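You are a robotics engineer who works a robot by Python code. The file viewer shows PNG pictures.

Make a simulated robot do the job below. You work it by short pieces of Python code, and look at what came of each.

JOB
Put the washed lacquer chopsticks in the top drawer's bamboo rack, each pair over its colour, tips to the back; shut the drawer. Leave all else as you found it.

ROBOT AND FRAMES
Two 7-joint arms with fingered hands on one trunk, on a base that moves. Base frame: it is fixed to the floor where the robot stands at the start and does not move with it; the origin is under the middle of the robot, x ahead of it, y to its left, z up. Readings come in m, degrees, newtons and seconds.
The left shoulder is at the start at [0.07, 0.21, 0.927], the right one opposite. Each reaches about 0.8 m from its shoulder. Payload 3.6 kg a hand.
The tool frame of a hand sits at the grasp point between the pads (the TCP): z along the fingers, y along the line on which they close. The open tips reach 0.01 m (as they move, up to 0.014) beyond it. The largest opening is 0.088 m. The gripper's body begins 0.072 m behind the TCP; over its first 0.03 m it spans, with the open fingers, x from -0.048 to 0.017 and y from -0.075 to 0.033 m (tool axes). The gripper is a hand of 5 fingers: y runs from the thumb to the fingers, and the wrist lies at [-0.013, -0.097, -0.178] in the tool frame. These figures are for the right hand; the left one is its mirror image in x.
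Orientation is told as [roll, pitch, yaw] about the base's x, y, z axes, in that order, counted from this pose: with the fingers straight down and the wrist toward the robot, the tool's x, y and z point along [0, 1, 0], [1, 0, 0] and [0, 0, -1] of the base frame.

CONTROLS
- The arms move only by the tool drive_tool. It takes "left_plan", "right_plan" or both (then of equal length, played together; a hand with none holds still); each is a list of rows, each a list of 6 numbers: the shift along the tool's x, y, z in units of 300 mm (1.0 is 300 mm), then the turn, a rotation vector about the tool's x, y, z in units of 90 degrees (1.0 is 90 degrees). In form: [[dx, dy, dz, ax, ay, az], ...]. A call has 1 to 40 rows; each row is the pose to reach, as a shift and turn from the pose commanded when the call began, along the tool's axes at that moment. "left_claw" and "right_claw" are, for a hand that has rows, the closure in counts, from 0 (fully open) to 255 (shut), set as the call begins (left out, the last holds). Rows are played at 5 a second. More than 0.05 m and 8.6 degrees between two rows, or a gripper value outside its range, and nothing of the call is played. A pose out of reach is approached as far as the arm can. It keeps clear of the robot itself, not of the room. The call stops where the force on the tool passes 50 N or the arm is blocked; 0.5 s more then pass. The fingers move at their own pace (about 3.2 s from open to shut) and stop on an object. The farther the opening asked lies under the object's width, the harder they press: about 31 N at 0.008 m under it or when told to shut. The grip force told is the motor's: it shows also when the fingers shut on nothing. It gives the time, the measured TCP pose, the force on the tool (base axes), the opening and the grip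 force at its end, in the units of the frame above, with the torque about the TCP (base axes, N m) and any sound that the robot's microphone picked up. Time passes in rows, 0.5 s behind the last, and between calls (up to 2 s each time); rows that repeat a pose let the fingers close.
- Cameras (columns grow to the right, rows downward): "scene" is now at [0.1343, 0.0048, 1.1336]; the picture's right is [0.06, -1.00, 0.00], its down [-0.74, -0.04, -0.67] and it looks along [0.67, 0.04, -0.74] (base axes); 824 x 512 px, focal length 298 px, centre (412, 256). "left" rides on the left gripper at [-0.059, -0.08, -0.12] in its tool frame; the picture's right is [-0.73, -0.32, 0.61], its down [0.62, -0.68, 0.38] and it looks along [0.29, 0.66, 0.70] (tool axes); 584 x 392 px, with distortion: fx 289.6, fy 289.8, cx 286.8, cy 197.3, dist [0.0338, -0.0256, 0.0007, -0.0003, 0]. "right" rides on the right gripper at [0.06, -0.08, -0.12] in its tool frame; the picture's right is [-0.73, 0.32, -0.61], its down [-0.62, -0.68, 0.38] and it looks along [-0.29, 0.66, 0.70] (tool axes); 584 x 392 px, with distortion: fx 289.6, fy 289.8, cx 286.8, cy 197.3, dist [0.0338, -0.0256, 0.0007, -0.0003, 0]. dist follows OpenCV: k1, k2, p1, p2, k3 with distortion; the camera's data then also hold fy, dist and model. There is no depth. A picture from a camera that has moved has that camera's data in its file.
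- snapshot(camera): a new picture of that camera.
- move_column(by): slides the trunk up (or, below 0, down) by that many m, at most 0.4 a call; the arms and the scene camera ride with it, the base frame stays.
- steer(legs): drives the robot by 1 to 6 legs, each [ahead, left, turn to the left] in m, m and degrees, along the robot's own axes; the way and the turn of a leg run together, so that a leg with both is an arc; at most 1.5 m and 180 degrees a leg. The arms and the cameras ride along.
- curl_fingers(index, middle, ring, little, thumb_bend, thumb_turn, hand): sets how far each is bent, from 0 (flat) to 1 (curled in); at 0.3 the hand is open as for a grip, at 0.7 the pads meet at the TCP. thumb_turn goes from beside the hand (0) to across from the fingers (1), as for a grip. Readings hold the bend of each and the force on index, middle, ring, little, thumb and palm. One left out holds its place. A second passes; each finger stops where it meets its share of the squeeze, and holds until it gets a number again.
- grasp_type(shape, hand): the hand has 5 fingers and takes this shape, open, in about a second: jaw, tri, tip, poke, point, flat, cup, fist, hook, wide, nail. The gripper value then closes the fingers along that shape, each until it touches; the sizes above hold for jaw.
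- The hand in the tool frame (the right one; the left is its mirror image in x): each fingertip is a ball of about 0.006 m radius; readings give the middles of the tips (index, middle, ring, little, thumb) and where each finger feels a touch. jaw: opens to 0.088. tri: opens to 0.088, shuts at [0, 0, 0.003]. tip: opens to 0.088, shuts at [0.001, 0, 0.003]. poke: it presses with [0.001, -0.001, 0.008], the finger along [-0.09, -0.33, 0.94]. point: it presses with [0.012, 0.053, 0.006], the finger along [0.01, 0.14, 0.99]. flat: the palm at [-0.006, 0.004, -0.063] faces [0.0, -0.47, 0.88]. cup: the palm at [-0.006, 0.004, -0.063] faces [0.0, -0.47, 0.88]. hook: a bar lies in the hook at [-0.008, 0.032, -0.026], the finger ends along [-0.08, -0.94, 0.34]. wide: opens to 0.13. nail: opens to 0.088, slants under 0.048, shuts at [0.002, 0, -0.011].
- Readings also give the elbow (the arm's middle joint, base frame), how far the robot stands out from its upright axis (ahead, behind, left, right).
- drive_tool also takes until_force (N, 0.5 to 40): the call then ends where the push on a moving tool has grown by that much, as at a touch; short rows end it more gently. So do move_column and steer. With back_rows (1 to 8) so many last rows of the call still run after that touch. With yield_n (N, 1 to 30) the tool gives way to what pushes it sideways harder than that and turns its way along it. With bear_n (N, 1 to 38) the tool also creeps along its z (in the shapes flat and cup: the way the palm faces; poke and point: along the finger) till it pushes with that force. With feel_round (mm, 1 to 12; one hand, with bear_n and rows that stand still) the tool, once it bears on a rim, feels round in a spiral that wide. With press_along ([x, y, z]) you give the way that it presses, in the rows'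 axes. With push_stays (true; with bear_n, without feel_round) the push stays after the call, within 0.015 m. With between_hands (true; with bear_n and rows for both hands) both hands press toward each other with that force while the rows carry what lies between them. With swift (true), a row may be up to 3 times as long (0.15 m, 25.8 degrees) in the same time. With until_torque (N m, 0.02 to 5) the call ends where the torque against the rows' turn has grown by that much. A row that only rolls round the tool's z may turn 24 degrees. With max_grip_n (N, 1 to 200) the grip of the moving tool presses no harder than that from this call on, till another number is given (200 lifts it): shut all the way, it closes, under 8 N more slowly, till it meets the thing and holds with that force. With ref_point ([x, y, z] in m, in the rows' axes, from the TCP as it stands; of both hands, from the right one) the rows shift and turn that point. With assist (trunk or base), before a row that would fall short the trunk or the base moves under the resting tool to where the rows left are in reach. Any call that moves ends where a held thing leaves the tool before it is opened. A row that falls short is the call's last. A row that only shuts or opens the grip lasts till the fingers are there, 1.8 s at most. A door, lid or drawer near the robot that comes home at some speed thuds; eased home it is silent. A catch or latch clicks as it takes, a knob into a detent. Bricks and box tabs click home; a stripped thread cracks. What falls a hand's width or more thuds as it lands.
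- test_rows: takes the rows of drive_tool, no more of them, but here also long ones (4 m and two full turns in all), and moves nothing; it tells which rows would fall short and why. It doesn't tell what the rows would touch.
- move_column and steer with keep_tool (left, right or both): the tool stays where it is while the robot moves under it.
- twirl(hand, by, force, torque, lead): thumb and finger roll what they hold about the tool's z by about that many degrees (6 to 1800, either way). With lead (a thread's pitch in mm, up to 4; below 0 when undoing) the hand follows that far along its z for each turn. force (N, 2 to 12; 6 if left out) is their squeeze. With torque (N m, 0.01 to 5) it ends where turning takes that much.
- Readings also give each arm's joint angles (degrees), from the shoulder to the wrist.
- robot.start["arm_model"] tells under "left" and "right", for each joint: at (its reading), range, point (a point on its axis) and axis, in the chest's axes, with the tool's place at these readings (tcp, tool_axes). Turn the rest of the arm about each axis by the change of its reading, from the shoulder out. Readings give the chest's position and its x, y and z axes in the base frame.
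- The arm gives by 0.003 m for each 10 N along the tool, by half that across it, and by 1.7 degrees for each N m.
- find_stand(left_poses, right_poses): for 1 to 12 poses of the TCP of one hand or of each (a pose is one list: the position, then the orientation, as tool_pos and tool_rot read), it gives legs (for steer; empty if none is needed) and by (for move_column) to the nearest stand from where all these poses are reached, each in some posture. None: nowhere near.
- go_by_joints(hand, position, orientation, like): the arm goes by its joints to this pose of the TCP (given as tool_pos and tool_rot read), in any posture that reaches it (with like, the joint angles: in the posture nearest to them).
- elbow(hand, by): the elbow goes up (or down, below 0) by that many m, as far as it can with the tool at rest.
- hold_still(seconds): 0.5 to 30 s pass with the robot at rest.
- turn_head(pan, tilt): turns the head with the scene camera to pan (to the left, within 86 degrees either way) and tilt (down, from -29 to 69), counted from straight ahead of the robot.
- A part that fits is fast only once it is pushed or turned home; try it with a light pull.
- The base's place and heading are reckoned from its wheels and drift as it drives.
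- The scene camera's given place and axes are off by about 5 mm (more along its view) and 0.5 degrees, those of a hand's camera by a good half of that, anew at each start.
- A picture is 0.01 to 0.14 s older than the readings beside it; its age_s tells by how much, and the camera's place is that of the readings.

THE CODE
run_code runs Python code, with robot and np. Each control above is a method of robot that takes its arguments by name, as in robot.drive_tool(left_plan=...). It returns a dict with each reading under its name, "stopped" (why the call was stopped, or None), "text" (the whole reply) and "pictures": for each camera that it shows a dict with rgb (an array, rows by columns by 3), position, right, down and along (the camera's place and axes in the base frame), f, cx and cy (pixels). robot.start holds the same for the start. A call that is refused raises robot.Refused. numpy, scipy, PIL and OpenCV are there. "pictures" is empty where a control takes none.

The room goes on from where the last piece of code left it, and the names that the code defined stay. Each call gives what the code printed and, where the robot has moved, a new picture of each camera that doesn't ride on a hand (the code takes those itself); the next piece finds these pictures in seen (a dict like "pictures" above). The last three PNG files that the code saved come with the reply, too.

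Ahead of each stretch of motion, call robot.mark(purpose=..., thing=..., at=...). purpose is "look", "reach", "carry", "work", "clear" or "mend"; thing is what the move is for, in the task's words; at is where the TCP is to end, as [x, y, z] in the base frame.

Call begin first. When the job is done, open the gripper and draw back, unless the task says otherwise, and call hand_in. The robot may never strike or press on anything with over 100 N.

Request:
begin()

```text
The code runs in /workdir/runs/start0.
clock: 0.0
left_tool_pos: [0.5074, 0.2578, 0.9049]
left_tool_rot: [0.0, -0.1, 0.2]
left_force: [-0.2, 0.3, 0.5]
left_wrist_torque: [0.07, -0.01, -0.01]
left_finger_gap: 0.0879
left_grip_force: 0.1
left_shape: jaw
left_bend: [0.3, 0.3, 0.3, 0.3, 0.3, 0.97]
left_finger forces: [0.0, 0.0, 0.0, 0.1, 0.0, 0.0]
left_fingertips: [[-0.0047, 0.0494, 0.0016], [0.0092, 0.0497, 0.0034], [0.0232, 0.0496, 0.0], [0.0368, 0.048, -0.0163], [0.0001, -0.0495, 0.0007]]
left_joint angles: [-22.6, 128.0, 35.6, 113.5, 96.7, -56.3, 50.7]
left_elbow: [0.1683, 0.4411, 1.1032]
right_tool_pos: [0.5368, -0.1861, 0.8269]
right_tool_rot: [0.0, 0.2, 0.1]
right_force: [-0.1, 0.0, -0.6]
right_wrist_torque: [-0.02, 0.03, 0.0]
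right_finger_gap: 0.0878
right_grip_force: 0.1
right_shape: jaw
right_bend: [0.3, 0.3, 0.3, 0.3, 0.3, 0.97]
right_finger forces: [0.0, 0.1, 0.0, 0.1, 0.0, 0.1]
right_fingertips: [[0.0057, 0.0487, 0.0026], [-0.0089, 0.0504, 0.0031], [-0.0234, 0.0508, 0.0], [-0.0364, 0.048, -0.0157], [0.0003, -0.0502, 0.0014]]
right_joint angles: [106.3, 53.1, -95.0, 113.7, -110.6, 75.6, -116.2]
right_elbow: [0.2694, -0.4406, 0.9811]
trunk travel left (down, up): [-0.462, 0.478]
robot x, y, heading: [0.0008, -0.0016, 0.2]
stands out: [0.601, 0.267, 0.521, 0.504]
chest position: [0.0019, -0.0001, 0.9265]
chest axes: [[1.0, 0.0, -0.0025], [0.0, 1.0, -0.0002], [0.0025, 0.0002, 1.0]]
head pan, tilt: [3.2, 47.5]
at 0 s; pictures: scene
```

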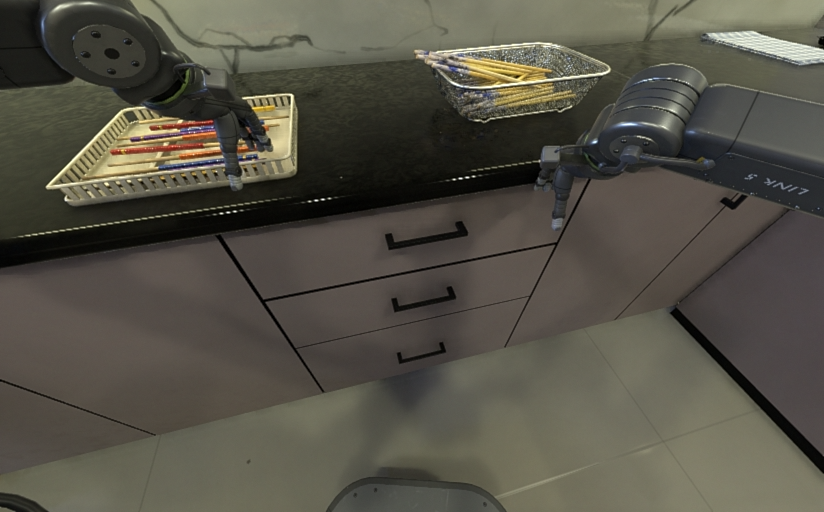

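```python
from PIL import Image
import cv2, json
print(robot.start.keys())
def save(p,name,scale=1,crop=None):
    im=Image.fromarray(p['rgb'] if isinstance(p,dict) else p)
    if crop: im=im.crop(crop)
    if scale!=1: im=im.resize((int(im.width*scale),int(im.height*scale)),Image.LANCZOS)
    im.save(name)
s=robot.snapshot(camera='scene')
print(s.keys()); 
S0=s['pictures']['scene']
print({k:v for k,v in S0.items() if k!='rgb'})
save(S0,'s0.png',2)
l=robot.snapshot(camera='left')['pictures']['left']; r=robot.snapshot(camera='right')['pictures']['right']
print({k:v for k,v in l.items() if k!='rgb'})
save(l,'l0.png',2); save(r,'r0.png',2)
L0=l;R0=r
print(robot.start['arm_model'])
```

```text
dict_keys(['stopped', 'text', 'clock', 'left_tool_pos', 'left_tool_rot', 'left_force', 'left_wrist_torque', 'left_finger_gap', 'left_grip_force', 'left_shape', 'left_bend', 'left_finger forces', 'left_fingertips', 'left_joint angles', 'left_elbow', 'right_tool_pos', 'right_tool_rot', 'right_force', 'right_wrist_torque', 'right_finger_gap', 'right_grip_force', 'right_shape', 'right_bend', 'right_finger forces', 'right_fingertips', 'right_joint angles', 'right_elbow', 'trunk travel left (down, up)', 'robot x, y, heading', 'stands out', 'chest position', 'chest axes', 'head pan, tilt', 'pictures', 'arm_model'])
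dict_keys(['stopped', 'text', 'taken', 'pictures'])
{'position': array([0.1343, 0.0048, 1.1336]), 'right': array([ 0.0564, -0.9984,  0.    ]), 'down': array([-0.7384, -0.0418, -0.6731]), 'along': array([ 0.672 ,  0.038 , -0.7395]), 'f': 298.1, 'cx': 412.0, 'cy': 256.0, 'age_s': 0.045}
{'position': array([0.426 , 0.2011, 1.0237]), 'right': array([-0.3222, -0.7271, -0.6063]), 'down': array([-0.6813,  0.6227, -0.3848]), 'along': array([ 0.6573,  0.289 , -0.696 ]), 'f': 289.6, 'cx': 286.8, 'cy': 197.3, 'fy': 289.8, 'dist': array([ 0.0338, -0.0256,  0.0007, -0.0003,  0.    ]), 'model': 'radial', 'age_s': 0.045}
{'left': {'at': [-22.59, 127.95, 35.65, 113.51, 96.68, -56.34, 50.68], 'range': [[-66.0, 170.0], [-23.0, 147.0], [-147.0, 147.0], [2.0, 144.0], [-164.0, 164.0], [-81.0, 81.0], [-172.0, 172.0]], 'point': [[0.0677, 0.1422, 0.0003], [0.0677, 0.2101, 0.0003], [0.0893, 0.2827, 0.0527], [0.1666, 0.4416, 0.1781], [0.2541, 0.3985, 0.1832], [0.4038, 0.2711, 0.1591], [0.4371, 0.2712, 0.1153]], 'axis': [[0.0, -1.0, -0.0002], [0.9243, 0.0001, -0.3817], [-0.2348, -0.7885, -0.5685], [0.294, 0.4999, -0.8147], [-0.7559, 0.6432, 0.1219], [-0.6152, -0.6342, -0.4683], [-0.6053, -0.0006, 0.796]], 'slides': [False, False, False, False, False, False, False], 'tcp': [0.5015, 0.2586, -0.0183], 'tool_axes': [[-0.001, 1.0, 0.0], [1.0, 0.001, 0.0044], [0.0044, 0.0, -1.0]]}, 'right': {'at': [106.29, 53.1, -95.01, 113.67, -110.63, 75.65, -116.2], 'range': [[-66.0, 170.0], [-23.0, 147.0], [-147.0, 147.0], [2.0, 144.0], [-164.0, 164.0], [-81.0, 81.0], [-172.0, 172.0]], 'point': [[0.0677, -0.1425, 0.0003], [0.0677, -0.2104, 0.0003], [0.1207, -0.284, 0.0159], [0.2673, -0.4383, 0.0565], [0.3376, -0.3717, 0.0684], [0.4349, -0.1997, 0.0806], [0.4682, -0.1997, 0.0368]], 'axis': [[0.0, -1.0, -0.0002], [0.2829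, 0.0001, -0.9592], [0.5759, -0.7997, 0.1697], [-0.2149, 0.0523, 0.9752], [0.4913, 0.8688, 0.0617], [-0.7143, 0.4424, -0.5423], [0.6047, 0.0, -0.7965]], 'slides': [False, False, False, False, False, False, False], 'tcp': [0.5325, -0.187, -0.0968], 'tool_axes': [[0.0007, 1.0, 0.0005], [1.0, -0.0007, 0.0036], [0.0036, 0.0005, -1.0]]}}
at 0 s; pictures: s0.png, l0.png, r0.png
```

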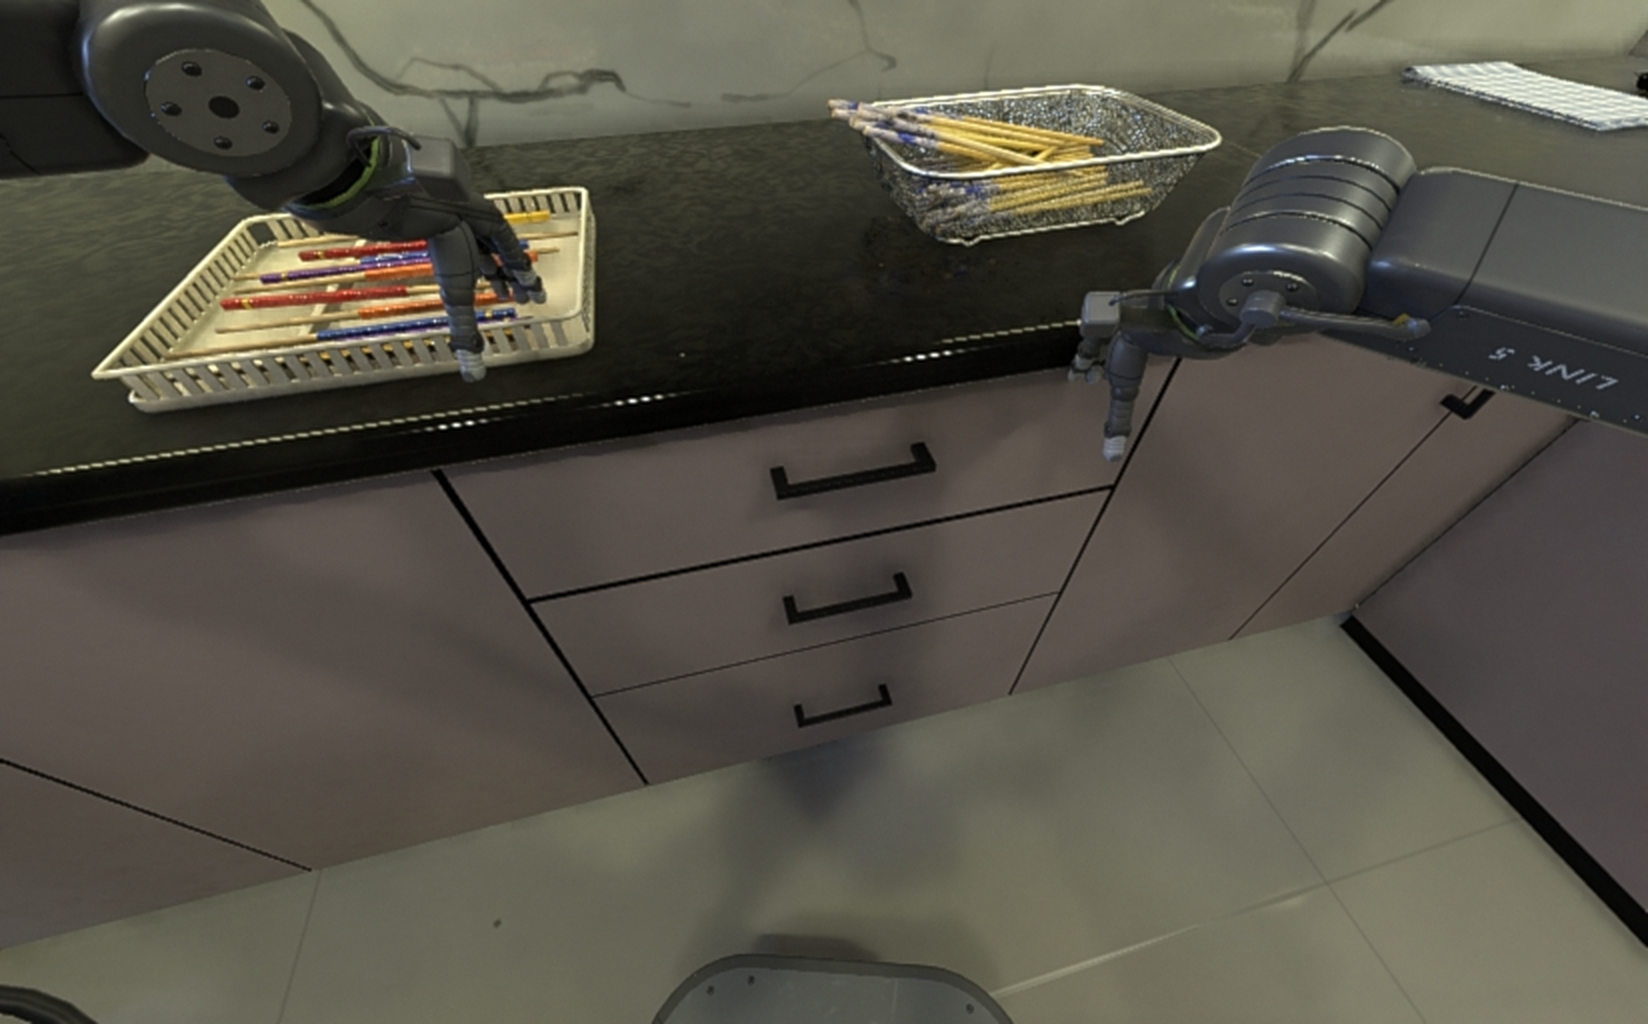

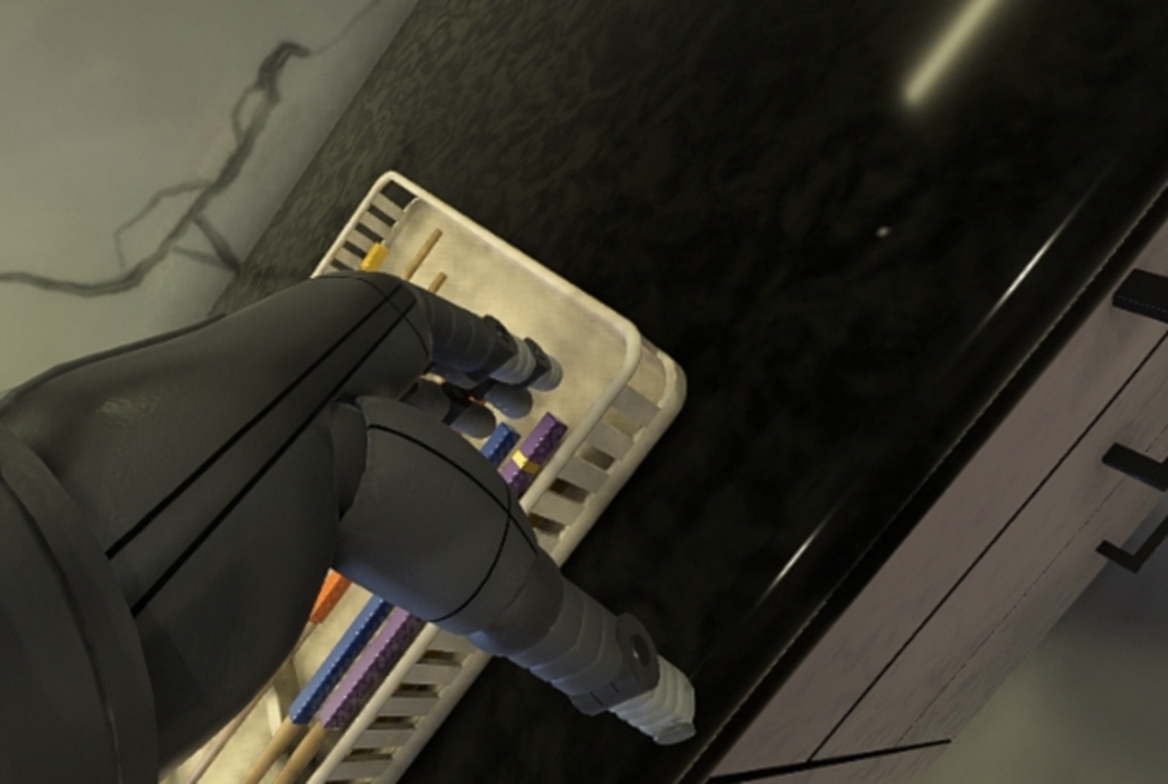

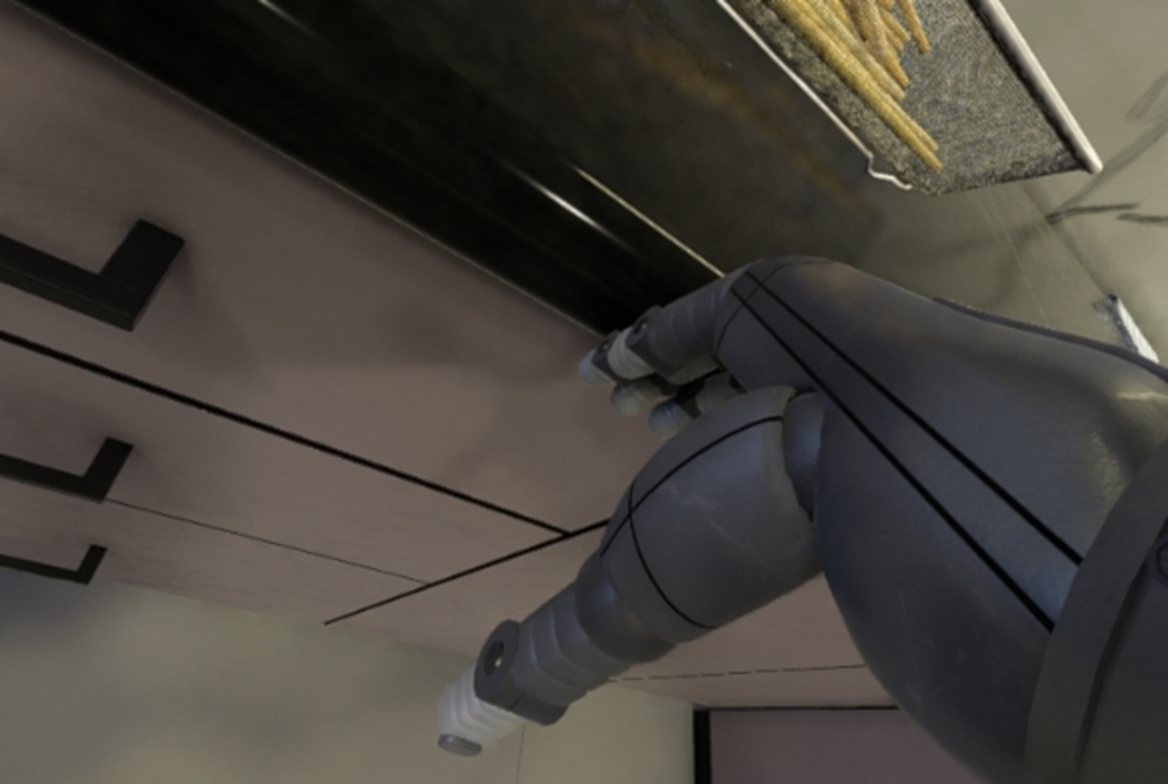

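```python
from scipy.spatial.transform import Rotation as Rot, Slerp
def ray(p,u,v):
    if 'dist' in p and p['dist'] is not None:
        K=np.array([[p['f'],0,p['cx']],[0,p.get('fy',p['f']),p['cy']],[0,0,1]])
        x,y=cv2.undistortPoints(np.array([[[u,v]]],float),K,np.array(p['dist'],float))[0,0]
    else:
        x=(u-p['cx'])/p['f']; y=(v-p['cy'])/p['f']
    d=np.array(p['along'])+x*np.array(p['right'])+y*np.array(p['down'])
    return np.array(p['position'],float), d/np.linalg.norm(d)
def proj(p,X):
    X=np.atleast_2d(np.array(X,float))-p['position']
    c=np.stack([X@p['right'],X@p['down'],X@p['along']],1)
    x=c[:,0]/c[:,2]; y=c[:,1]/c[:,2]
    if 'dist' in p and p['dist'] is not None:
        k1,k2,p1,p2,k3=p['dist']; r2=x*x+y*y; g=1+k1*r2+k2*r2*r2+k3*r2**3
        x,y=x*g+2*p1*x*y+p2*(r2+2*x*x), y*g+p1*(r2+2*y*y)+2*p2*x*y
    return np.stack([p['cx']+p['f']*x,p['cy']+p.get('fy',p['f'])*y],1)
def onz(p,u,v,z):
    o,d=ray(p,u,v); return o+d*(z-o[2])/d[2]
def onplane(p,u,v,P,n):
    o,d=ray(p,u,v); return o+d*((np.array(P)-o)@n)/(d@n)
def tri(obs):
    A=np.zeros((3,3));b=np.zeros(3);rs=[]
    for p,u,v in obs:
        o,d=ray(p,u,v);M=np.eye(3)-np.outer(d,d);A+=M;b+=M@o;rs.append((o,M))
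    X=np.linalg.solve(A,b)
    return X,[float(np.linalg.norm(M@(X-o))) for o,M in rs]
np.set_printoptions(precision=4,suppress=True)
from PIL import ImageDraw
def zoom(p,name,box,scale=6,grid=10,marks=None):
    im=Image.fromarray(p['rgb']).crop(box); 
    im=im.resize((im.width*scale,im.height*scale),Image.BICUBIC)
    d=ImageDraw.Draw(im)
    if grid:
        for u in range((box[0]//grid+1)*grid,box[2],grid):
            X=(u-box[0]+.5)*scale; d.line([(X,0),(X,8)],fill=(0,255,0)); 
            if u%(2*grid)==0: d.text((X+2,8),str(u),fill=(0,255,0))
        for v in range((box[1]//grid+1)*grid,box[3],grid):
            Y=(v-box[1]+.5)*scale; d.line([(0,Y),(8,Y)],fill=(0,255,0)); 
            if v%(2*grid)==0: d.text((10,Y-4),str(v),fill=(0,255,0))
    if marks is not None:
        for u,v in marks:
            X=(u-box[0]+.5)*scale;Y=(v-box[1]+.5)*scale
            d.ellipse([X-3,Y-3,X+3,Y+3],outline=(0,255,255))
    im.save(name)
# top handle right post: top/outer corner
print(tri([(S0,935/2,462/2),(R0,133/2,321/2)]))
print('post at face',tri([(S0,925/2,443/2),(R0,184/2,240/2)]))
print('drawer1 lower right',tri([(S0,1113/2,487/2),(R0,568/2,535/2)]))
print('drawer2 lower right',tri([(S0,1060/2,593/2),(R0,430/2,583/2)]))
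print('drawer3 lower right',tri([(S0,1011/2,694/2),(R0,325/2,624/2)]))
print('drawer1 lower left',tri([(S0,529/2,601/2),(L0,812/2,762/2)]))
print('drawer3 lower left',tri([(S0,648/2,783/2),(L0,950/2,741/2)]))
print('basket rear right rim',tri([(S0,585/2,189/2),(L0,391/2,174/2)]))
print('basket front right rim',tri([(S0,580/2,314/2),(L0,636/2,332/2)]))
print('speck',tri([(S0,682/2,354/2),(L0,883/2,231/2)]))
zoom(S0,'a.png',(30,80,320,220),5)
zoom(S0,'b.png',(360,190,500,270),8)
zoom(S0,'c.png',(400,20,630,140),6)
```

```text
(array([ 0.538 , -0.073 ,  0.7638]), [0.0006691576093786415, 0.0006691576093785478])
post at face (array([ 0.5671, -0.0645,  0.7634]), [0.002920762751312321, 0.002920762751312419])
drawer1 lower right (array([ 0.6493, -0.3043,  0.6311]), [0.004103349910000699, 0.004103349910000864])
drawer2 lower right (array([ 0.6494, -0.3041,  0.4143]), [0.005120107040630542, 0.005120107040630633])
drawer3 lower right (array([ 0.6476, -0.3071,  0.0923]), [0.0055371961300883284, 0.005537196130088409])
drawer1 lower left (array([0.4612, 0.33  , 0.618 ]), [0.002503524170435589, 0.0025035241704356673])
drawer3 lower left (array([0.4647, 0.3371, 0.044 ]), [0.005975560093335769, 0.005975560093335761])
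basket rear right rim (array([0.8428, 0.3163, 0.8782]), [0.002225570305297483, 0.0022255703052975495])
basket front right rim (array([0.5628, 0.2276, 0.8846]), [0.0021765136254827395, 0.0021765136254827833])
speck (array([0.5553, 0.1484, 0.8541]), [0.002969838625184117, 0.002969838625184278])
at 0 s; pictures: a.png, b.png, c.png
```

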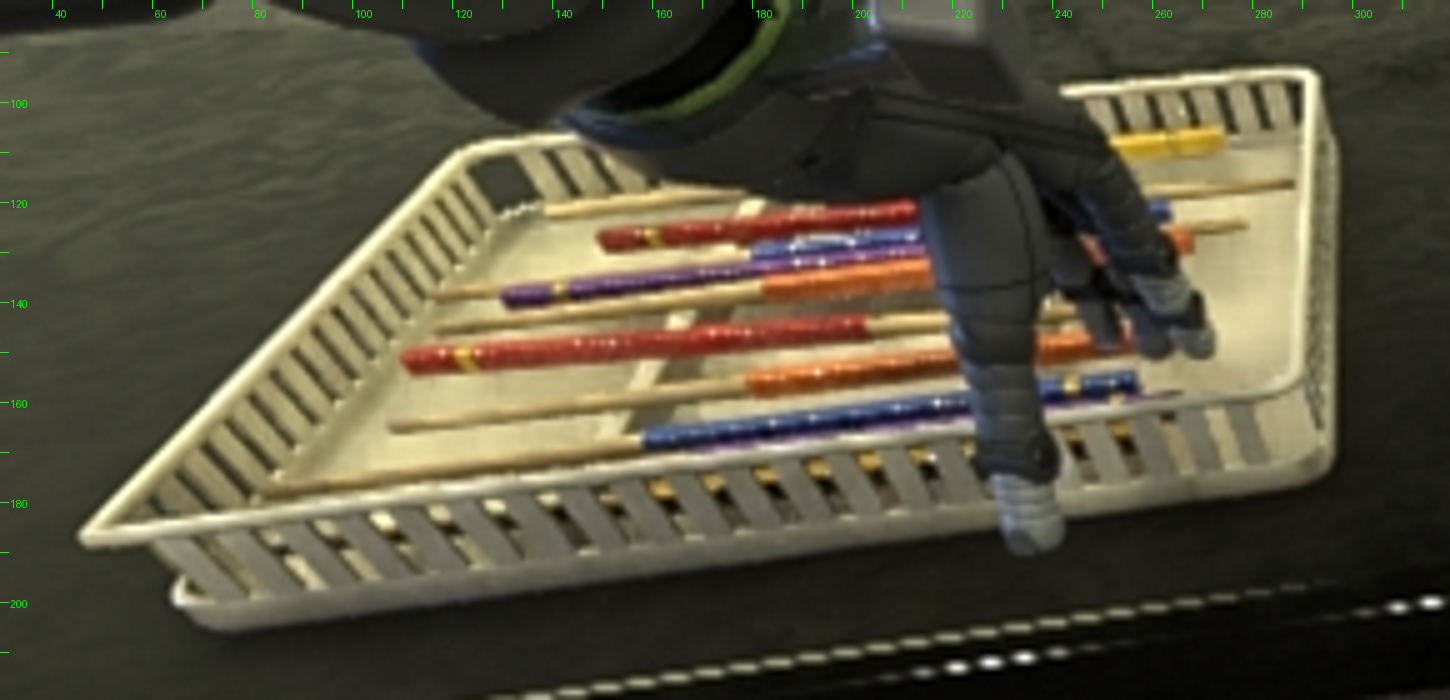

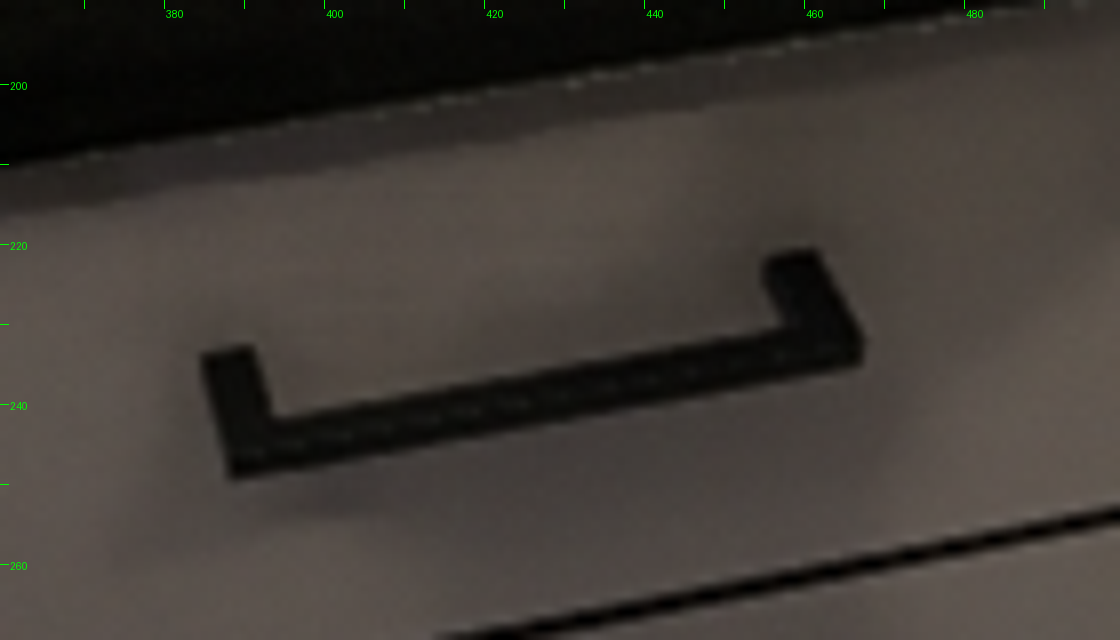

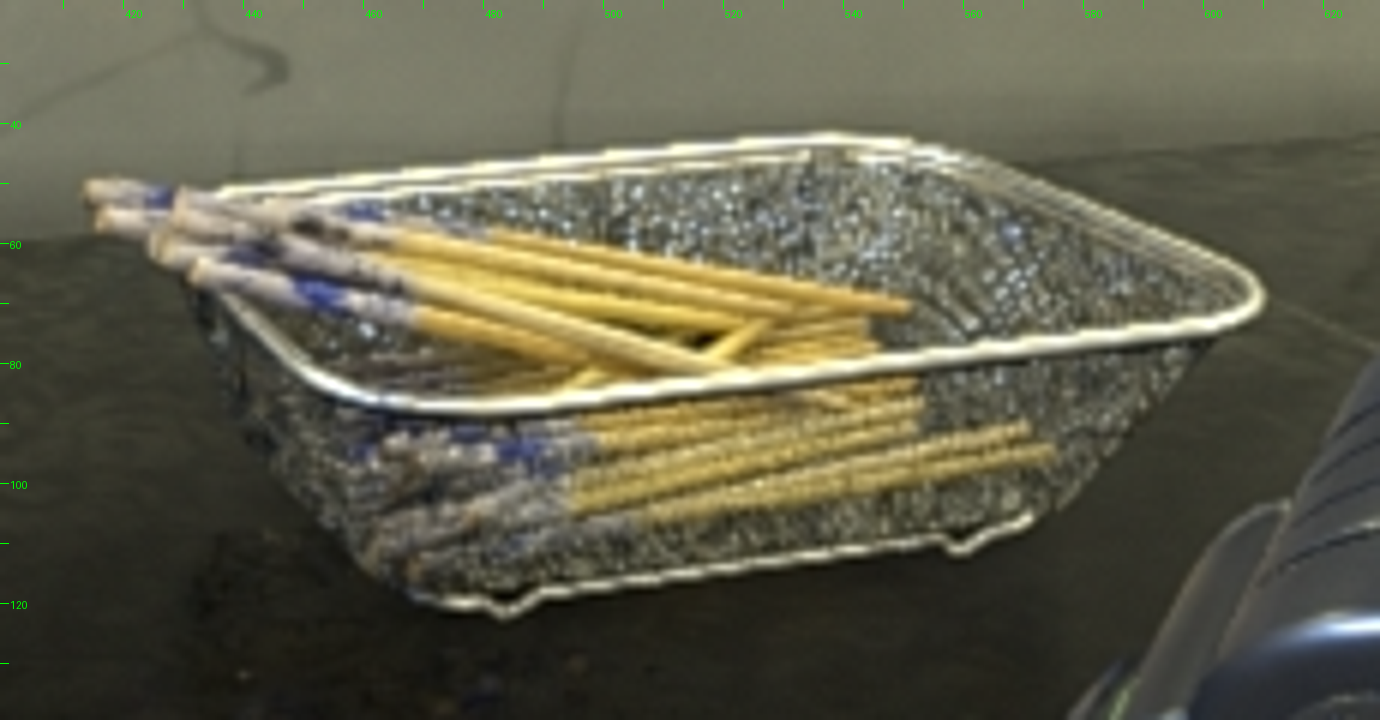

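```python
# direction of the counter from long lines
for a,b in [((0,536),(1066,367)),((529,601),(1113,487)),((593,696),(1060,593)),((313,869),(1230,639)),((30,473),(1070,323))]:
    A=onz(S0,a[0]/2,a[1]/2,0.5);B=onz(S0,b[0]/2,b[1]/2,0.5);d=A-B
    print(np.degrees(np.arctan2(-d[0],d[1])))
TH=16.5
def setTH(x):
    global TH,N,T
    TH=x;N=np.array([np.cos(np.radians(x)),np.sin(np.radians(x)),0]);T=np.array([-N[1],N[0],0])
setTH(16.5)
Z=np.array([0,0,1.])
def C(X): X=np.array(X);return np.stack([X@N,X@T,X@Z],-1)
def W(n,t,z): return n*N+t*T+z*Z
for nm,a,b in [('y',(138,122),(274,107)),('r',(149,128),(288,116)),('b',(116,139),(263,121)),('p',(130,139),(279,124)),('o',(117,146),(268,128)),('r',(110,152),(245,142)),('o',(107,165),(255,147)),('b',(82,178),(257,156))]:
    A=C(onz(S0,*a,0.87));B=C(onz(S0,*b,0.87));print(nm,A,B,np.linalg.norm(A-B))
for nm,a in [('fl',(46,187)),('rl',(122,110)),('rr',(292,94)),('fr',(289,157))]:
    print(nm,C(onz(S0,*a,0.885)))
for a in [(388,247),(467.5,232),(384.5,233.5),(461.5,220.5),(393.5,242),(457.5,230)]:
    print('handle',C(onz(S0,*a,0.765)))
print('base',onz(S0,412,479,0.2),onz(S0,412,479,0.3))
print('edge',C(onz(S0,535,161.5,0.85)),'wall',C(onz(S0,330,66,0.85)))
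print('side cab', C(onz(S0,670,313,0.0)),C(onz(S0,823,470,0.0)))
```

```text
17.5963547368496
17.371257434987292
17.155948795867772
17.342693760400707
17.524975844429356
y [0.8478 0.367  0.87  ] [0.8634 0.1047 0.87  ] 0.262784070827497
r [0.8128 0.3359 0.87  ] [0.8079 0.0728 0.87  ] 0.26321133627143867
b [0.7765 0.3799 0.87  ] [0.7947 0.1212 0.87  ] 0.25925650553522556
p [0.7705 0.3545 0.87  ] [0.7728 0.0887 0.87  ] 0.26582852164996795
o [0.7462 0.3669 0.87  ] [0.7592 0.1086 0.87  ] 0.2586794408357468
r [0.7249 0.3699 0.87  ] [0.7092 0.1447 0.87  ] 0.22577637607948214
o [0.6779 0.3562 0.87  ] [0.6853 0.1247 0.87  ] 0.23165828995895488
b [0.6437 0.3776 0.87  ] [0.6514 0.1177 0.87  ] 0.2599819974479268
fl [0.6001 0.3929 0.885 ]
rl [0.8768 0.3967 0.885 ]
rr [0.8876 0.063  0.885 ]
fr [0.6066 0.0584 0.885 ]
handle [ 0.4865 -0.0752  0.765 ]
handle [ 0.4907 -0.2214  0.765 ]
handle [ 0.5212 -0.075   0.765 ]
handle [ 0.523  -0.2215  0.765 ]
handle [ 0.4963 -0.0866  0.765 ]
handle [ 0.4999 -0.2056  0.765 ]
base [0.2241 0.0099 0.2   ] [0.2145 0.0093 0.3   ]
edge [ 0.5552 -0.3622  0.85  ] wall [ 1.2053 -0.0288  0.85  ]
side cab [ 0.5465 -1.2927  0.    ] [-0.0349 -1.3079  0.    ]
at 0 s; pictures: none, as the robot has not moved
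```

```python
from scipy.optimize import least_squares
setTH(17.2)
AM=robot.start['arm_model']
R0m=np.array([[0,1,0],[1,0,0],[0,0,-1.]]).T
def rpy2R(r): return Rot.from_euler('xyz',r,degrees=True).as_matrix()@R0m
def R2rpy(R): return Rot.from_matrix(R@R0m.T).as_euler('xyz',degrees=True)
def rodr(a,t):
    K=np.array([[0,-a[2],a[1]],[a[2],0,-a[0]],[-a[1],a[0],0]]);return np.eye(3)+np.sin(t)*K+(1-np.cos(t))*K@K
_A={h:dict(at=np.array(AM[h]['at']),rng=np.array(AM[h]['range']),pt=np.array(AM[h]['point']),ax=np.array([np.array(a)/np.linalg.norm(a) for a in AM[h]['axis']]),tcp=np.array(AM[h]['tcp']),R=np.array(AM[h]['tool_axes']).T) for h in AM}
def fk(h,q,full=False):
    m=_A[h];R=np.eye(3);t=np.zeros(3);P=[];Ax=[]
    for i in range(7):
        P.append(R@m['pt'][i]+t);Ax.append(R@m['ax'][i])
        Ri=rodr(m['ax'][i],np.radians(q[i]-m['at'][i]))
        t=t+R@(m['pt'][i]-Ri@m['pt'][i]);R=R@Ri
    p=R@m['tcp']+t
    return (p,R@m['R'],np.array(P),np.array(Ax)) if full else (p,R@m['R'])
def ik(h,p,R,q0,it=60):
    m=_A[h];q=np.array(q0,float);lo=m['rng'][:,0]+2;hi=m['rng'][:,1]-2;mid=(lo+hi)/2
    for k in range(it):
        pp,RR,P,Ax=fk(h,q,True)
        e=np.r_[p-pp,0.3*Rot.from_matrix(R@RR.T).as_rotvec()]
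        J=np.vstack([np.cross(Ax,pp-P).T,0.3*Ax.T])
        Ji=J.T@np.linalg.inv(J@J.T+1e-4*np.eye(6))
        g=np.exp(-(q-lo)/12)-np.exp(-(hi-q)/12)
        dq=np.degrees(Ji@e)+((np.eye(7)-Ji@J)@g*15 if k<it-8 else 0)
        dq*=min(1,20/np.abs(dq).max())
        q=np.clip(q+dq,lo,hi)
    pp,RR=fk(h,q);e=np.linalg.norm(np.r_[p-pp,0.3*Rot.from_matrix(R@RR.T).as_rotvec()])
    return q,e,min((q-m['rng'][:,0]).min(),(m['rng'][:,1]-q).min())
for h in _A:
    P=_A[h]['pt'];print(h,np.linalg.norm(P[3]-P[1]),np.linalg.norm(P[5]-P[3]))
    print(fk(h,[0,0,0,2,0,0,0],True)[2])
rng=np.random.default_rng(0)
def best(h,stand,ntz,yaw,pitch=0,tries=4):
    n,t,hd,zc=stand
    Rb=Rot.from_euler('z',hd,degrees=True).as_matrix()
    p=Rb.T@(np.array(ntz)-[n,t,zc]);R=Rb.T@rpy2R([0,pitch,yaw])
    b=(-99,None)
    sg=1 if h=='left' else -1
    seeds=[_A[h]['at'],[20,40,0,90,sg*90,0,0],[20,70,sg*30,90,sg*60,0,sg*-60],[20,70,sg*30,90,sg*90,0,sg*90],[20,30,0,70,0,0,0],[20,30,0,70,-sg*90,0,0]]
    for q0 in seeds[:tries]:
        q,e,mg=ik(h,p,R,q0,40)
        if e<0.002 and mg>b[0]: b=(round(mg),q.round())
    return b
import time;t0=time.time()
for stand in [(0.2,0.38,0,1.25),(0.2,0.38,-30,1.25),(0.2,0.38,-30,1.35),(0.2,0.38,-55,1.3)]:
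    print(stand)
    for h,ntz,yaw in [('right',(0.86,0.21,0.87),0),('right',(0.62,0.21,0.87),0),('right',(0.38,-0.25,0.72),90),('right',(0.38,-0.05,0.72),90),('right',(0.38,-0.25,0.72),-90),('right',(0.38,-0.05,0.72),-90),('left',(0.86,0.21,0.87),0),('left',(0.81,0.24,0.87),-180),('left',(0.38,-0.25,0.72),-90),('left',(0.38,-0.05,0.72),-90),('right',(0.49,-0.15,0.76),0),('right',(0.15,-0.15,0.76),0)]:
        print('  ',h,ntz,yaw,best(h,stand,ntz,yaw,tries=6))
print(time.time()-t0)
```

```text
left 0.30819847501245035 0.2927372371257199
[[ 0.0677  0.1422  0.0003]
 [ 0.0677  0.2101  0.0003]
 [ 0.0679  0.2101 -0.0918]
 [ 0.0975  0.2102 -0.3064]
 [ 0.072   0.2102 -0.4007]
 [ 0.0795  0.2102 -0.5986]
 [ 0.0815  0.2103 -0.6536]]
right 0.3081184999314387 0.29257568251650723
[[ 0.0677 -0.1425  0.0003]
 [ 0.0677 -0.2104  0.0003]
 [ 0.0679 -0.2104 -0.0917]
 [ 0.0975 -0.2104 -0.3064]
 [ 0.072  -0.2103 -0.4005]
 [ 0.0794 -0.2103 -0.5984]
 [ 0.0814 -0.2103 -0.6534]]
(0.2, 0.38, 0, 1.25)
   right (0.86, 0.21, 0.87) 0 (36, array([  76.,   27., -107.,   65., -128.,   40., -117.]))
   right (0.62, 0.21, 0.87) 0 (10, array([ 47.,  55., -84., 125.,  15., -71.,  82.]))
   right (0.38, -0.25, 0.72) 90 (-99, None)
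   right (0.38, -0.05, 0.72) 90 (38, array([-11.,  78., -53.,  82., -38.,  43.,  40.]))
   right (0.38, -0.25, 0.72) -90 (32, array([-34.,  75., -28.,  82.,  19., -45., 139.]))
   right (0.38, -0.05, 0.72) -90 (16, array([-33.,  -5.,  27., 111., -25., -65.,  74.]))
   left (0.86, 0.21, 0.87) 0 (-99, None)
   left (0.81, 0.24, 0.87) -180 (-99, None)
   left (0.38, -0.25, 0.72) -90 (-99, None)
   left (0.38, -0.05, 0.72) -90 (-99, None)
   right (0.49, -0.15, 0.76) 0 (27, array([-39.,  83., -23.,  87.,  83.,   9.,   0.]))
   right (0.15, -0.15, 0.76) 0 (12, array([-54.,   8.,  66.,  77.,  97., -66., -97.]))
(0.2, 0.38, -30, 1.25)
   right (0.86, 0.21, 0.87) 0 (-99, None)
   right (0.62, 0.21, 0.87) 0 (17, array([ 61.,  19., -96., 102.,  26., -64.,  67.]))
   right (0.38, -0.25, 0.72) 90 (-99, None)
   right (0.38, -0.05, 0.72) 90 (26, array([  56.,   49., -108.,   68.,  -51.,   55.,   55.]))
   right (0.38, -0.25, 0.72) -90 (26, array([ 11.,   6.,  25.,  71., -24., -55.,  43.]))
   right (0.38, -0.05, 0.72) -90 (14, array([-14.,  -4.,   3., 100., -36., -67.,  64.]))
   left (0.86, 0.21, 0.87) 0 (11, array([ 37.,  -7.,  -2.,  62., -26., -70.,  37.]))
   left (0.81, 0.24, 0.87) -180 (-99, None)
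   left (0.38, -0.25, 0.72) -90 (-99, None)
   left (0.38, -0.05, 0.72) -90 (-99, None)
   right (0.49, -0.15, 0.76) 0 (54, array([ 32.,  52., -61.,  74.,  75., -27., -20.]))
   right (0.15, -0.15, 0.76) 0 (21, array([-45.,  37.,  31.,  90.,  91., -52., -77.]))
(0.2, 0.38, -30, 1.35)
   right (0.86, 0.21, 0.87) 0 (-99, None)
   right (0.62, 0.21, 0.87) 0 (27, array([ 41.,  15., -84.,  85.,  13., -54.,  55.]))
   right (0.38, -0.25, 0.72) 90 (-99, None)
   right (0.38, -0.05, 0.72) 90 (16, array([  41.,   24., -104.,   20.,  -39.,   65.,   32.]))
   right (0.38, -0.25, 0.72) -90 (28, array([ 27.,   6.,  48.,  30., -58., -25.,  56.]))
   right (0.38, -0.05, 0.72) -90 (24, array([ -7.,   1.,  -3.,  73., -40., -55.,  84.]))
   left (0.86, 0.21, 0.87) 0 (28, array([ 45.,   5., -41.,  36.,  -2., -53.,  65.]))
   left (0.81, 0.24, 0.87) -180 (-99, None)
   left (0.38, -0.25, 0.72) -90 (-99, None)
   left (0.38, -0.05, 0.72) -90 (-99, None)
   right (0.49, -0.15, 0.76) 0 (41, array([ 27.,  32., -47.,  43.,  93., -27., -59.]))
   right (0.15, -0.15, 0.76) 0 (52, array([-14.,  67., -51.,  65.,  13.,  27.,  37.]))
(0.2, 0.38, -55, 1.3)
   right (0.86, 0.21, 0.87) 0 (-99, None)
   right (0.62, 0.21, 0.87) 0 (12, array([ 47., -11., -91.,  71.,  26., -52.,  38.]))
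   right (0.38, -0.25, 0.72) 90 (-99, None)
   right (0.38, -0.05, 0.72) 90 (-99, None)
   right (0.38, -0.25, 0.72) -90 (-99, None)
   right (0.38, -0.05, 0.72) -90 (19, array([  6.,  -4., -26.,  69., -38., -62.,  76.]))
   left (0.86, 0.21, 0.87) 0 (16, array([ 23.,  -4.,  36.,  83., -29., -65.,  21.]))
   left (0.81, 0.24, 0.87) -180 (-99, None)
   left (0.38, -0.25, 0.72) -90 (-99, None)
   left (0.38, -0.05, 0.72) -90 (17, array([ 23.,  -6., -56.,  50.,   3., -34.,  23.]))
   right (0.49, -0.15, 0.76) 0 (-99, None)
   right (0.15, -0.15, 0.76) 0 (44, array([ 23.,  59., -65.,  73., 120., -29., -83.]))
2.4880316257476807
at 0 s; pictures: none, as the robot has not moved
```

```python
robot.mark(purpose='reach',thing='top drawer',at=[0.537,-0.186,1.147])
st=robot.move_column(by=0.32)
print(st['text'])
S1=robot.snapshot(camera='scene')['pictures']['scene'];L1=robot.snapshot(camera='left')['pictures']['left'];R1=robot.snapshot(camera='right')['pictures']['right']
save(S1,'s.png',2);save(L1,'l.png',2);save(R1,'r.png',2)
```

```text
clock: 4.4
left_tool_pos: [0.5065, 0.2588, 1.2242]
left_tool_rot: [0.0, 0.0, 0.2]
left_force: [0.0, -0.5, -0.8]
left_wrist_torque: [-0.03, 0.0, 0.0]
left_finger_gap: 0.0879
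left_grip_force: 0.0
left_shape: jaw
left_bend: [0.3, 0.3, 0.3, 0.3, 0.3, 0.97]
left_finger forces: [0.1, 0.0, 0.1, 0.0, 0.0, 0.0]
left_fingertips: [[-0.0047, 0.0494, 0.0016], [0.0092, 0.0497, 0.0034], [0.0232, 0.0496, 0.0], [0.0368, 0.048, -0.0163], [0.0001, -0.0495, 0.0007]]
left_joint angles: [-22.6, 127.9, 35.5, 113.6, 96.6, -56.2, 50.7]
left_elbow: [0.1691, 0.4388, 1.4242]
right_tool_pos: [0.5376, -0.1871, 1.1451]
right_tool_rot: [0.0, 0.3, 0.1]
right_force: [0.2, 0.2, 0.1]
right_wrist_torque: [-0.01, -0.01, 0.0]
right_finger_gap: 0.0878
right_grip_force: 0.0
right_shape: jaw
right_bend: [0.3, 0.3, 0.3, 0.3, 0.3, 0.97]
right_finger forces: [0.1, 0.1, 0.1, 0.0, 0.0, 0.0]
right_fingertips: [[0.0057, 0.0487, 0.0026], [-0.0089, 0.0504, 0.0031], [-0.0234, 0.0508, 0.0], [-0.0364, 0.048, -0.0157], [0.0003, -0.0502, 0.0014]]
right_joint angles: [106.4, 53.1, -95.2, 113.7, -110.6, 75.6, -116.1]
right_elbow: [0.2686, -0.4377, 1.3048]
trunk travel left (down, up): [-0.782, 0.158]
robot x, y, heading: [0.0008, -0.0016, 0.2]
stands out: [0.601, 0.267, 0.521, 0.504]
chest position: [0.0025, 0.0006, 1.2457]
chest axes: [[1.0, 0.0, -0.0025], [0.0, 1.0, -0.0001], [0.0025, 0.0001, 1.0]]
head pan, tilt: [3.2, 47.5]
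at 4 s; pictures: scene, s.png, l.png, r.png
```

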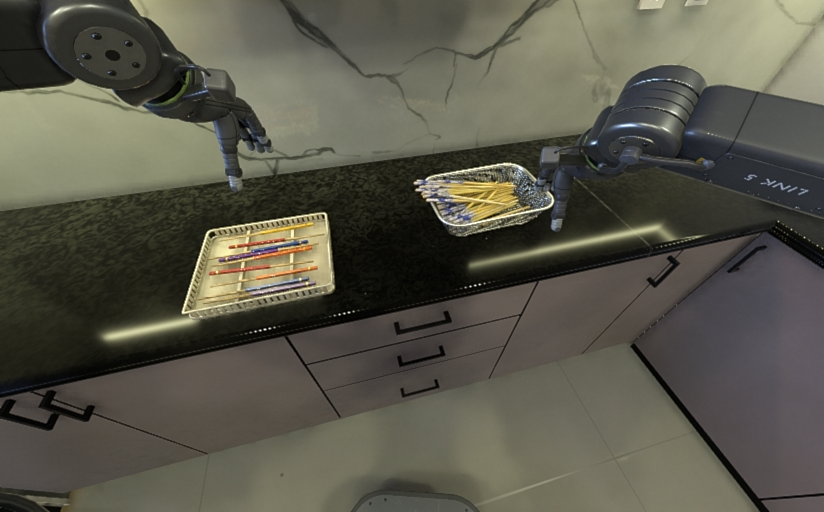

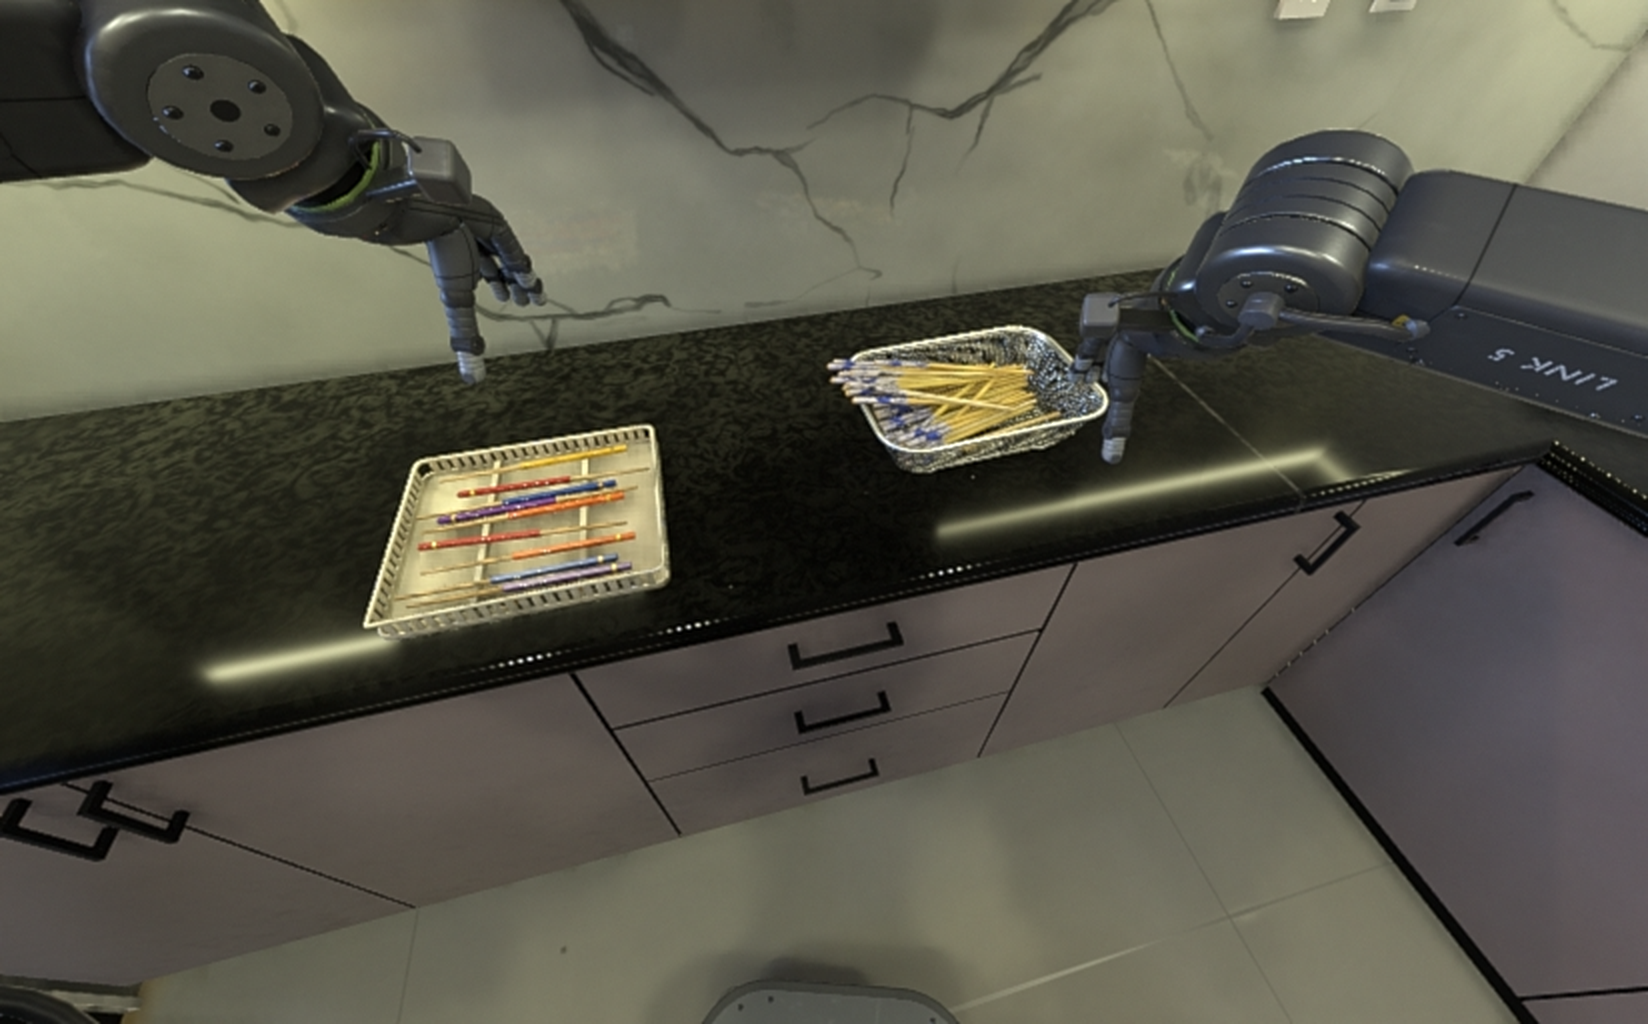

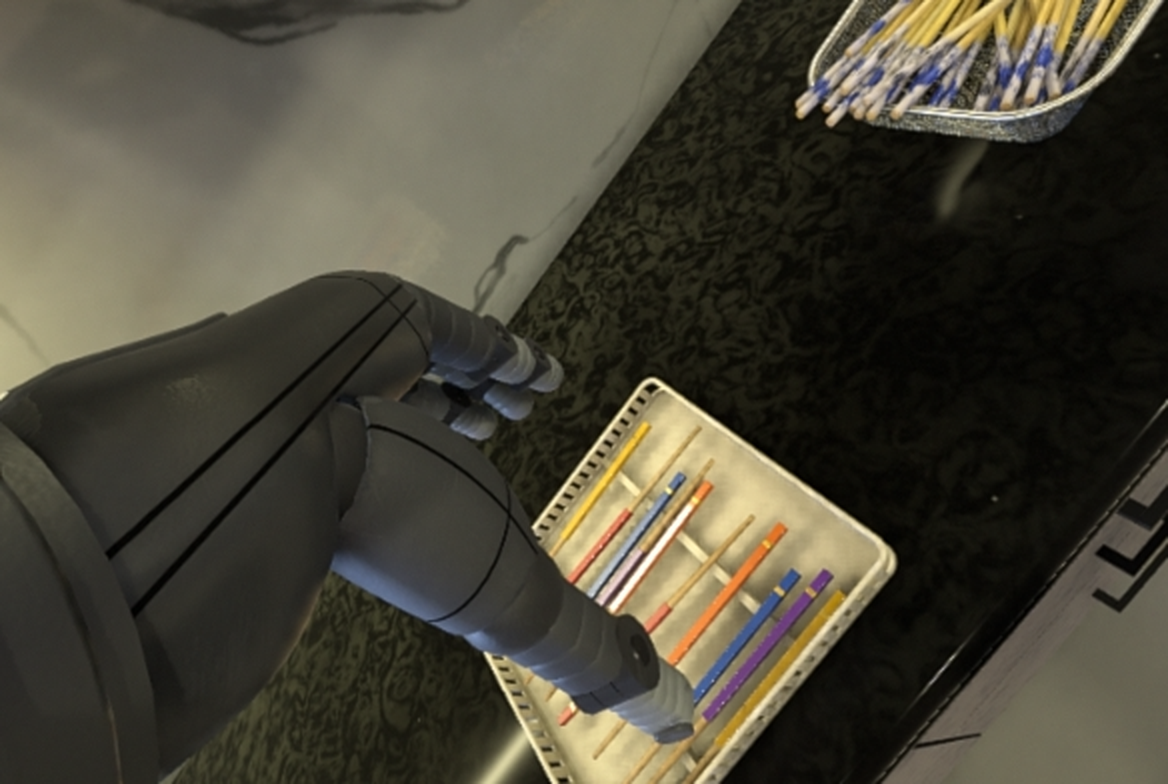

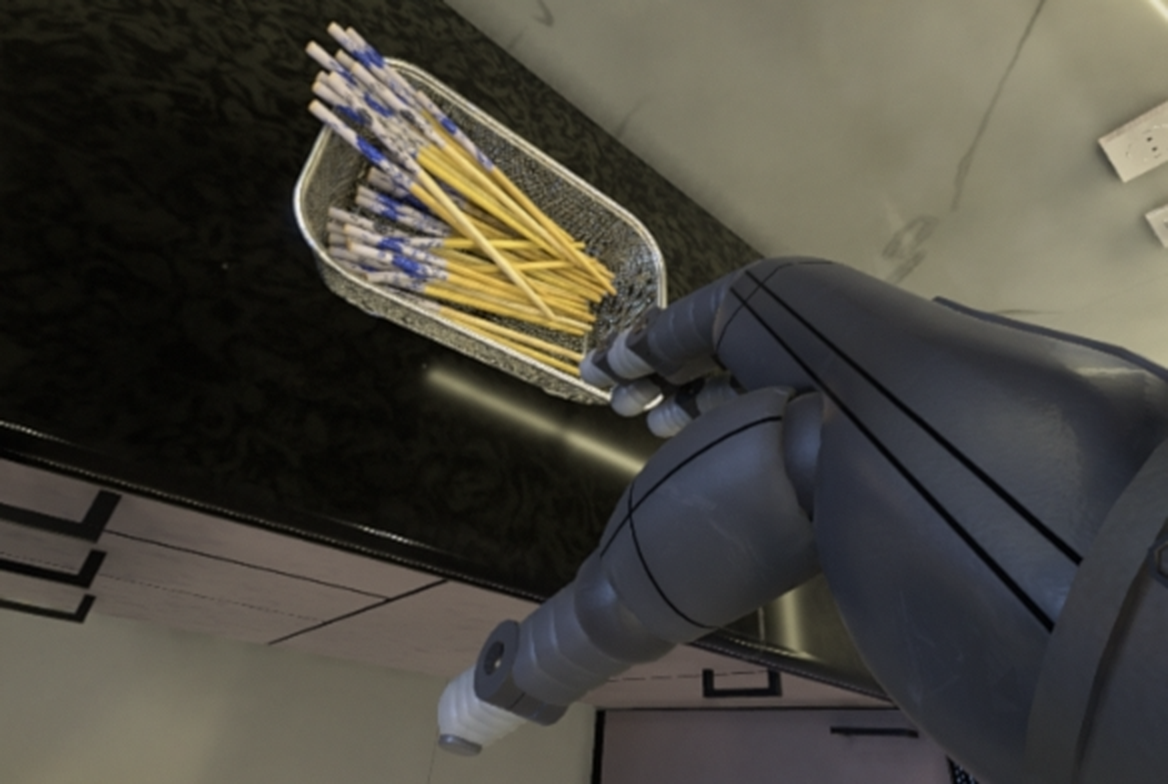

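```python
def ct(obs): 
    X,e=tri(obs);return C(X),np.round(e,4)
print('strip right, left end',ct([(S1,938/2,532/2),(R1,428/2,372/2)]))
print('speck',ct([(S0,341,177),(S1,365,293)]),ct([(L0,441.3,115.3),(L1,497,248.5)]))
print('basket rr',ct([(S0,292,94),(S1,326,213)]),ct([(L0,195,87),(L1,325.5,189.5)]))
print('d1 ll',ct([(S0,264.5,300.5),(S1,306.5,364)]))
print('d1 lr',ct([(S0,556.5,243.5),(S1,520.5,314.5)]),ct([(R0,284,267.5),(R1,194,299.5)]))
print('handle R',ct([(S0,467.5,232),(S1,451,320.5)]))
print('handle L',ct([(S0,388,247),(S1,395.5,333.5)]))
print('base',ct([(S0,375.5,489.7),(S1,385,499)]))
for u,v in [(327,511),(345,488),(365,478),(465,483),(490,493),(507,511)]: print(onz(S0,u,v,0.25))
for z in [0.3,0.2]: print('left strip',C(onz(S1,104,337,z)),C(onz(L0,455,49,z)))
zoom(S1,'a.png',(170,200,350,325),8)
zoom(S1,'b.png',(380,295,470,345),12)
zoom(L1,'c.png',(230,180,460,392),5)
```

```text
strip right, left end (array([ 1.0671, -0.5768,  0.2398]), array([0.0078, 0.0078]))
speck (array([ 0.5614, -0.0256,  0.8647]), array([0.0007, 0.0007])) (array([ 0.5685, -0.0173,  0.8596]), array([0.0007, 0.0007]))
basket rr (array([0.8424, 0.0453, 0.9001]), array([0.0016, 0.0016])) (array([0.8489, 0.0554, 0.8933]), array([0.0005, 0.0005]))
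d1 ll (array([0.5338, 0.1728, 0.6242]), array([0.0011, 0.0011]))
d1 lr (array([ 0.5333, -0.4914,  0.6267]), array([0., 0.])) (array([ 0.5335, -0.4788,  0.6292]), array([0.0015, 0.0015]))
handle R (array([ 0.4999, -0.2339,  0.7526]), array([0.0001, 0.0001]))
handle L (array([ 0.4997, -0.0831,  0.7503]), array([0.0002, 0.0002]))
base (array([0.2149, 0.0321, 0.24  ]), array([0.0009, 0.0009]))
[0.1506 0.1976 0.25  ]
[0.1935 0.1656 0.25  ]
[0.2149 0.1218 0.25  ]
[ 0.2188 -0.1161  0.25  ]
[ 0.2034 -0.173   0.25  ]
[ 0.1735 -0.2074  0.25  ]
left strip [1.0156 1.0762 0.3   ] [ 1.0195 -0.5019  0.3   ]
left strip [1.0924 1.1725 0.2   ] [ 1.0959 -0.5803  0.2   ]
at 4 s; pictures: a.png, b.png, c.png
```

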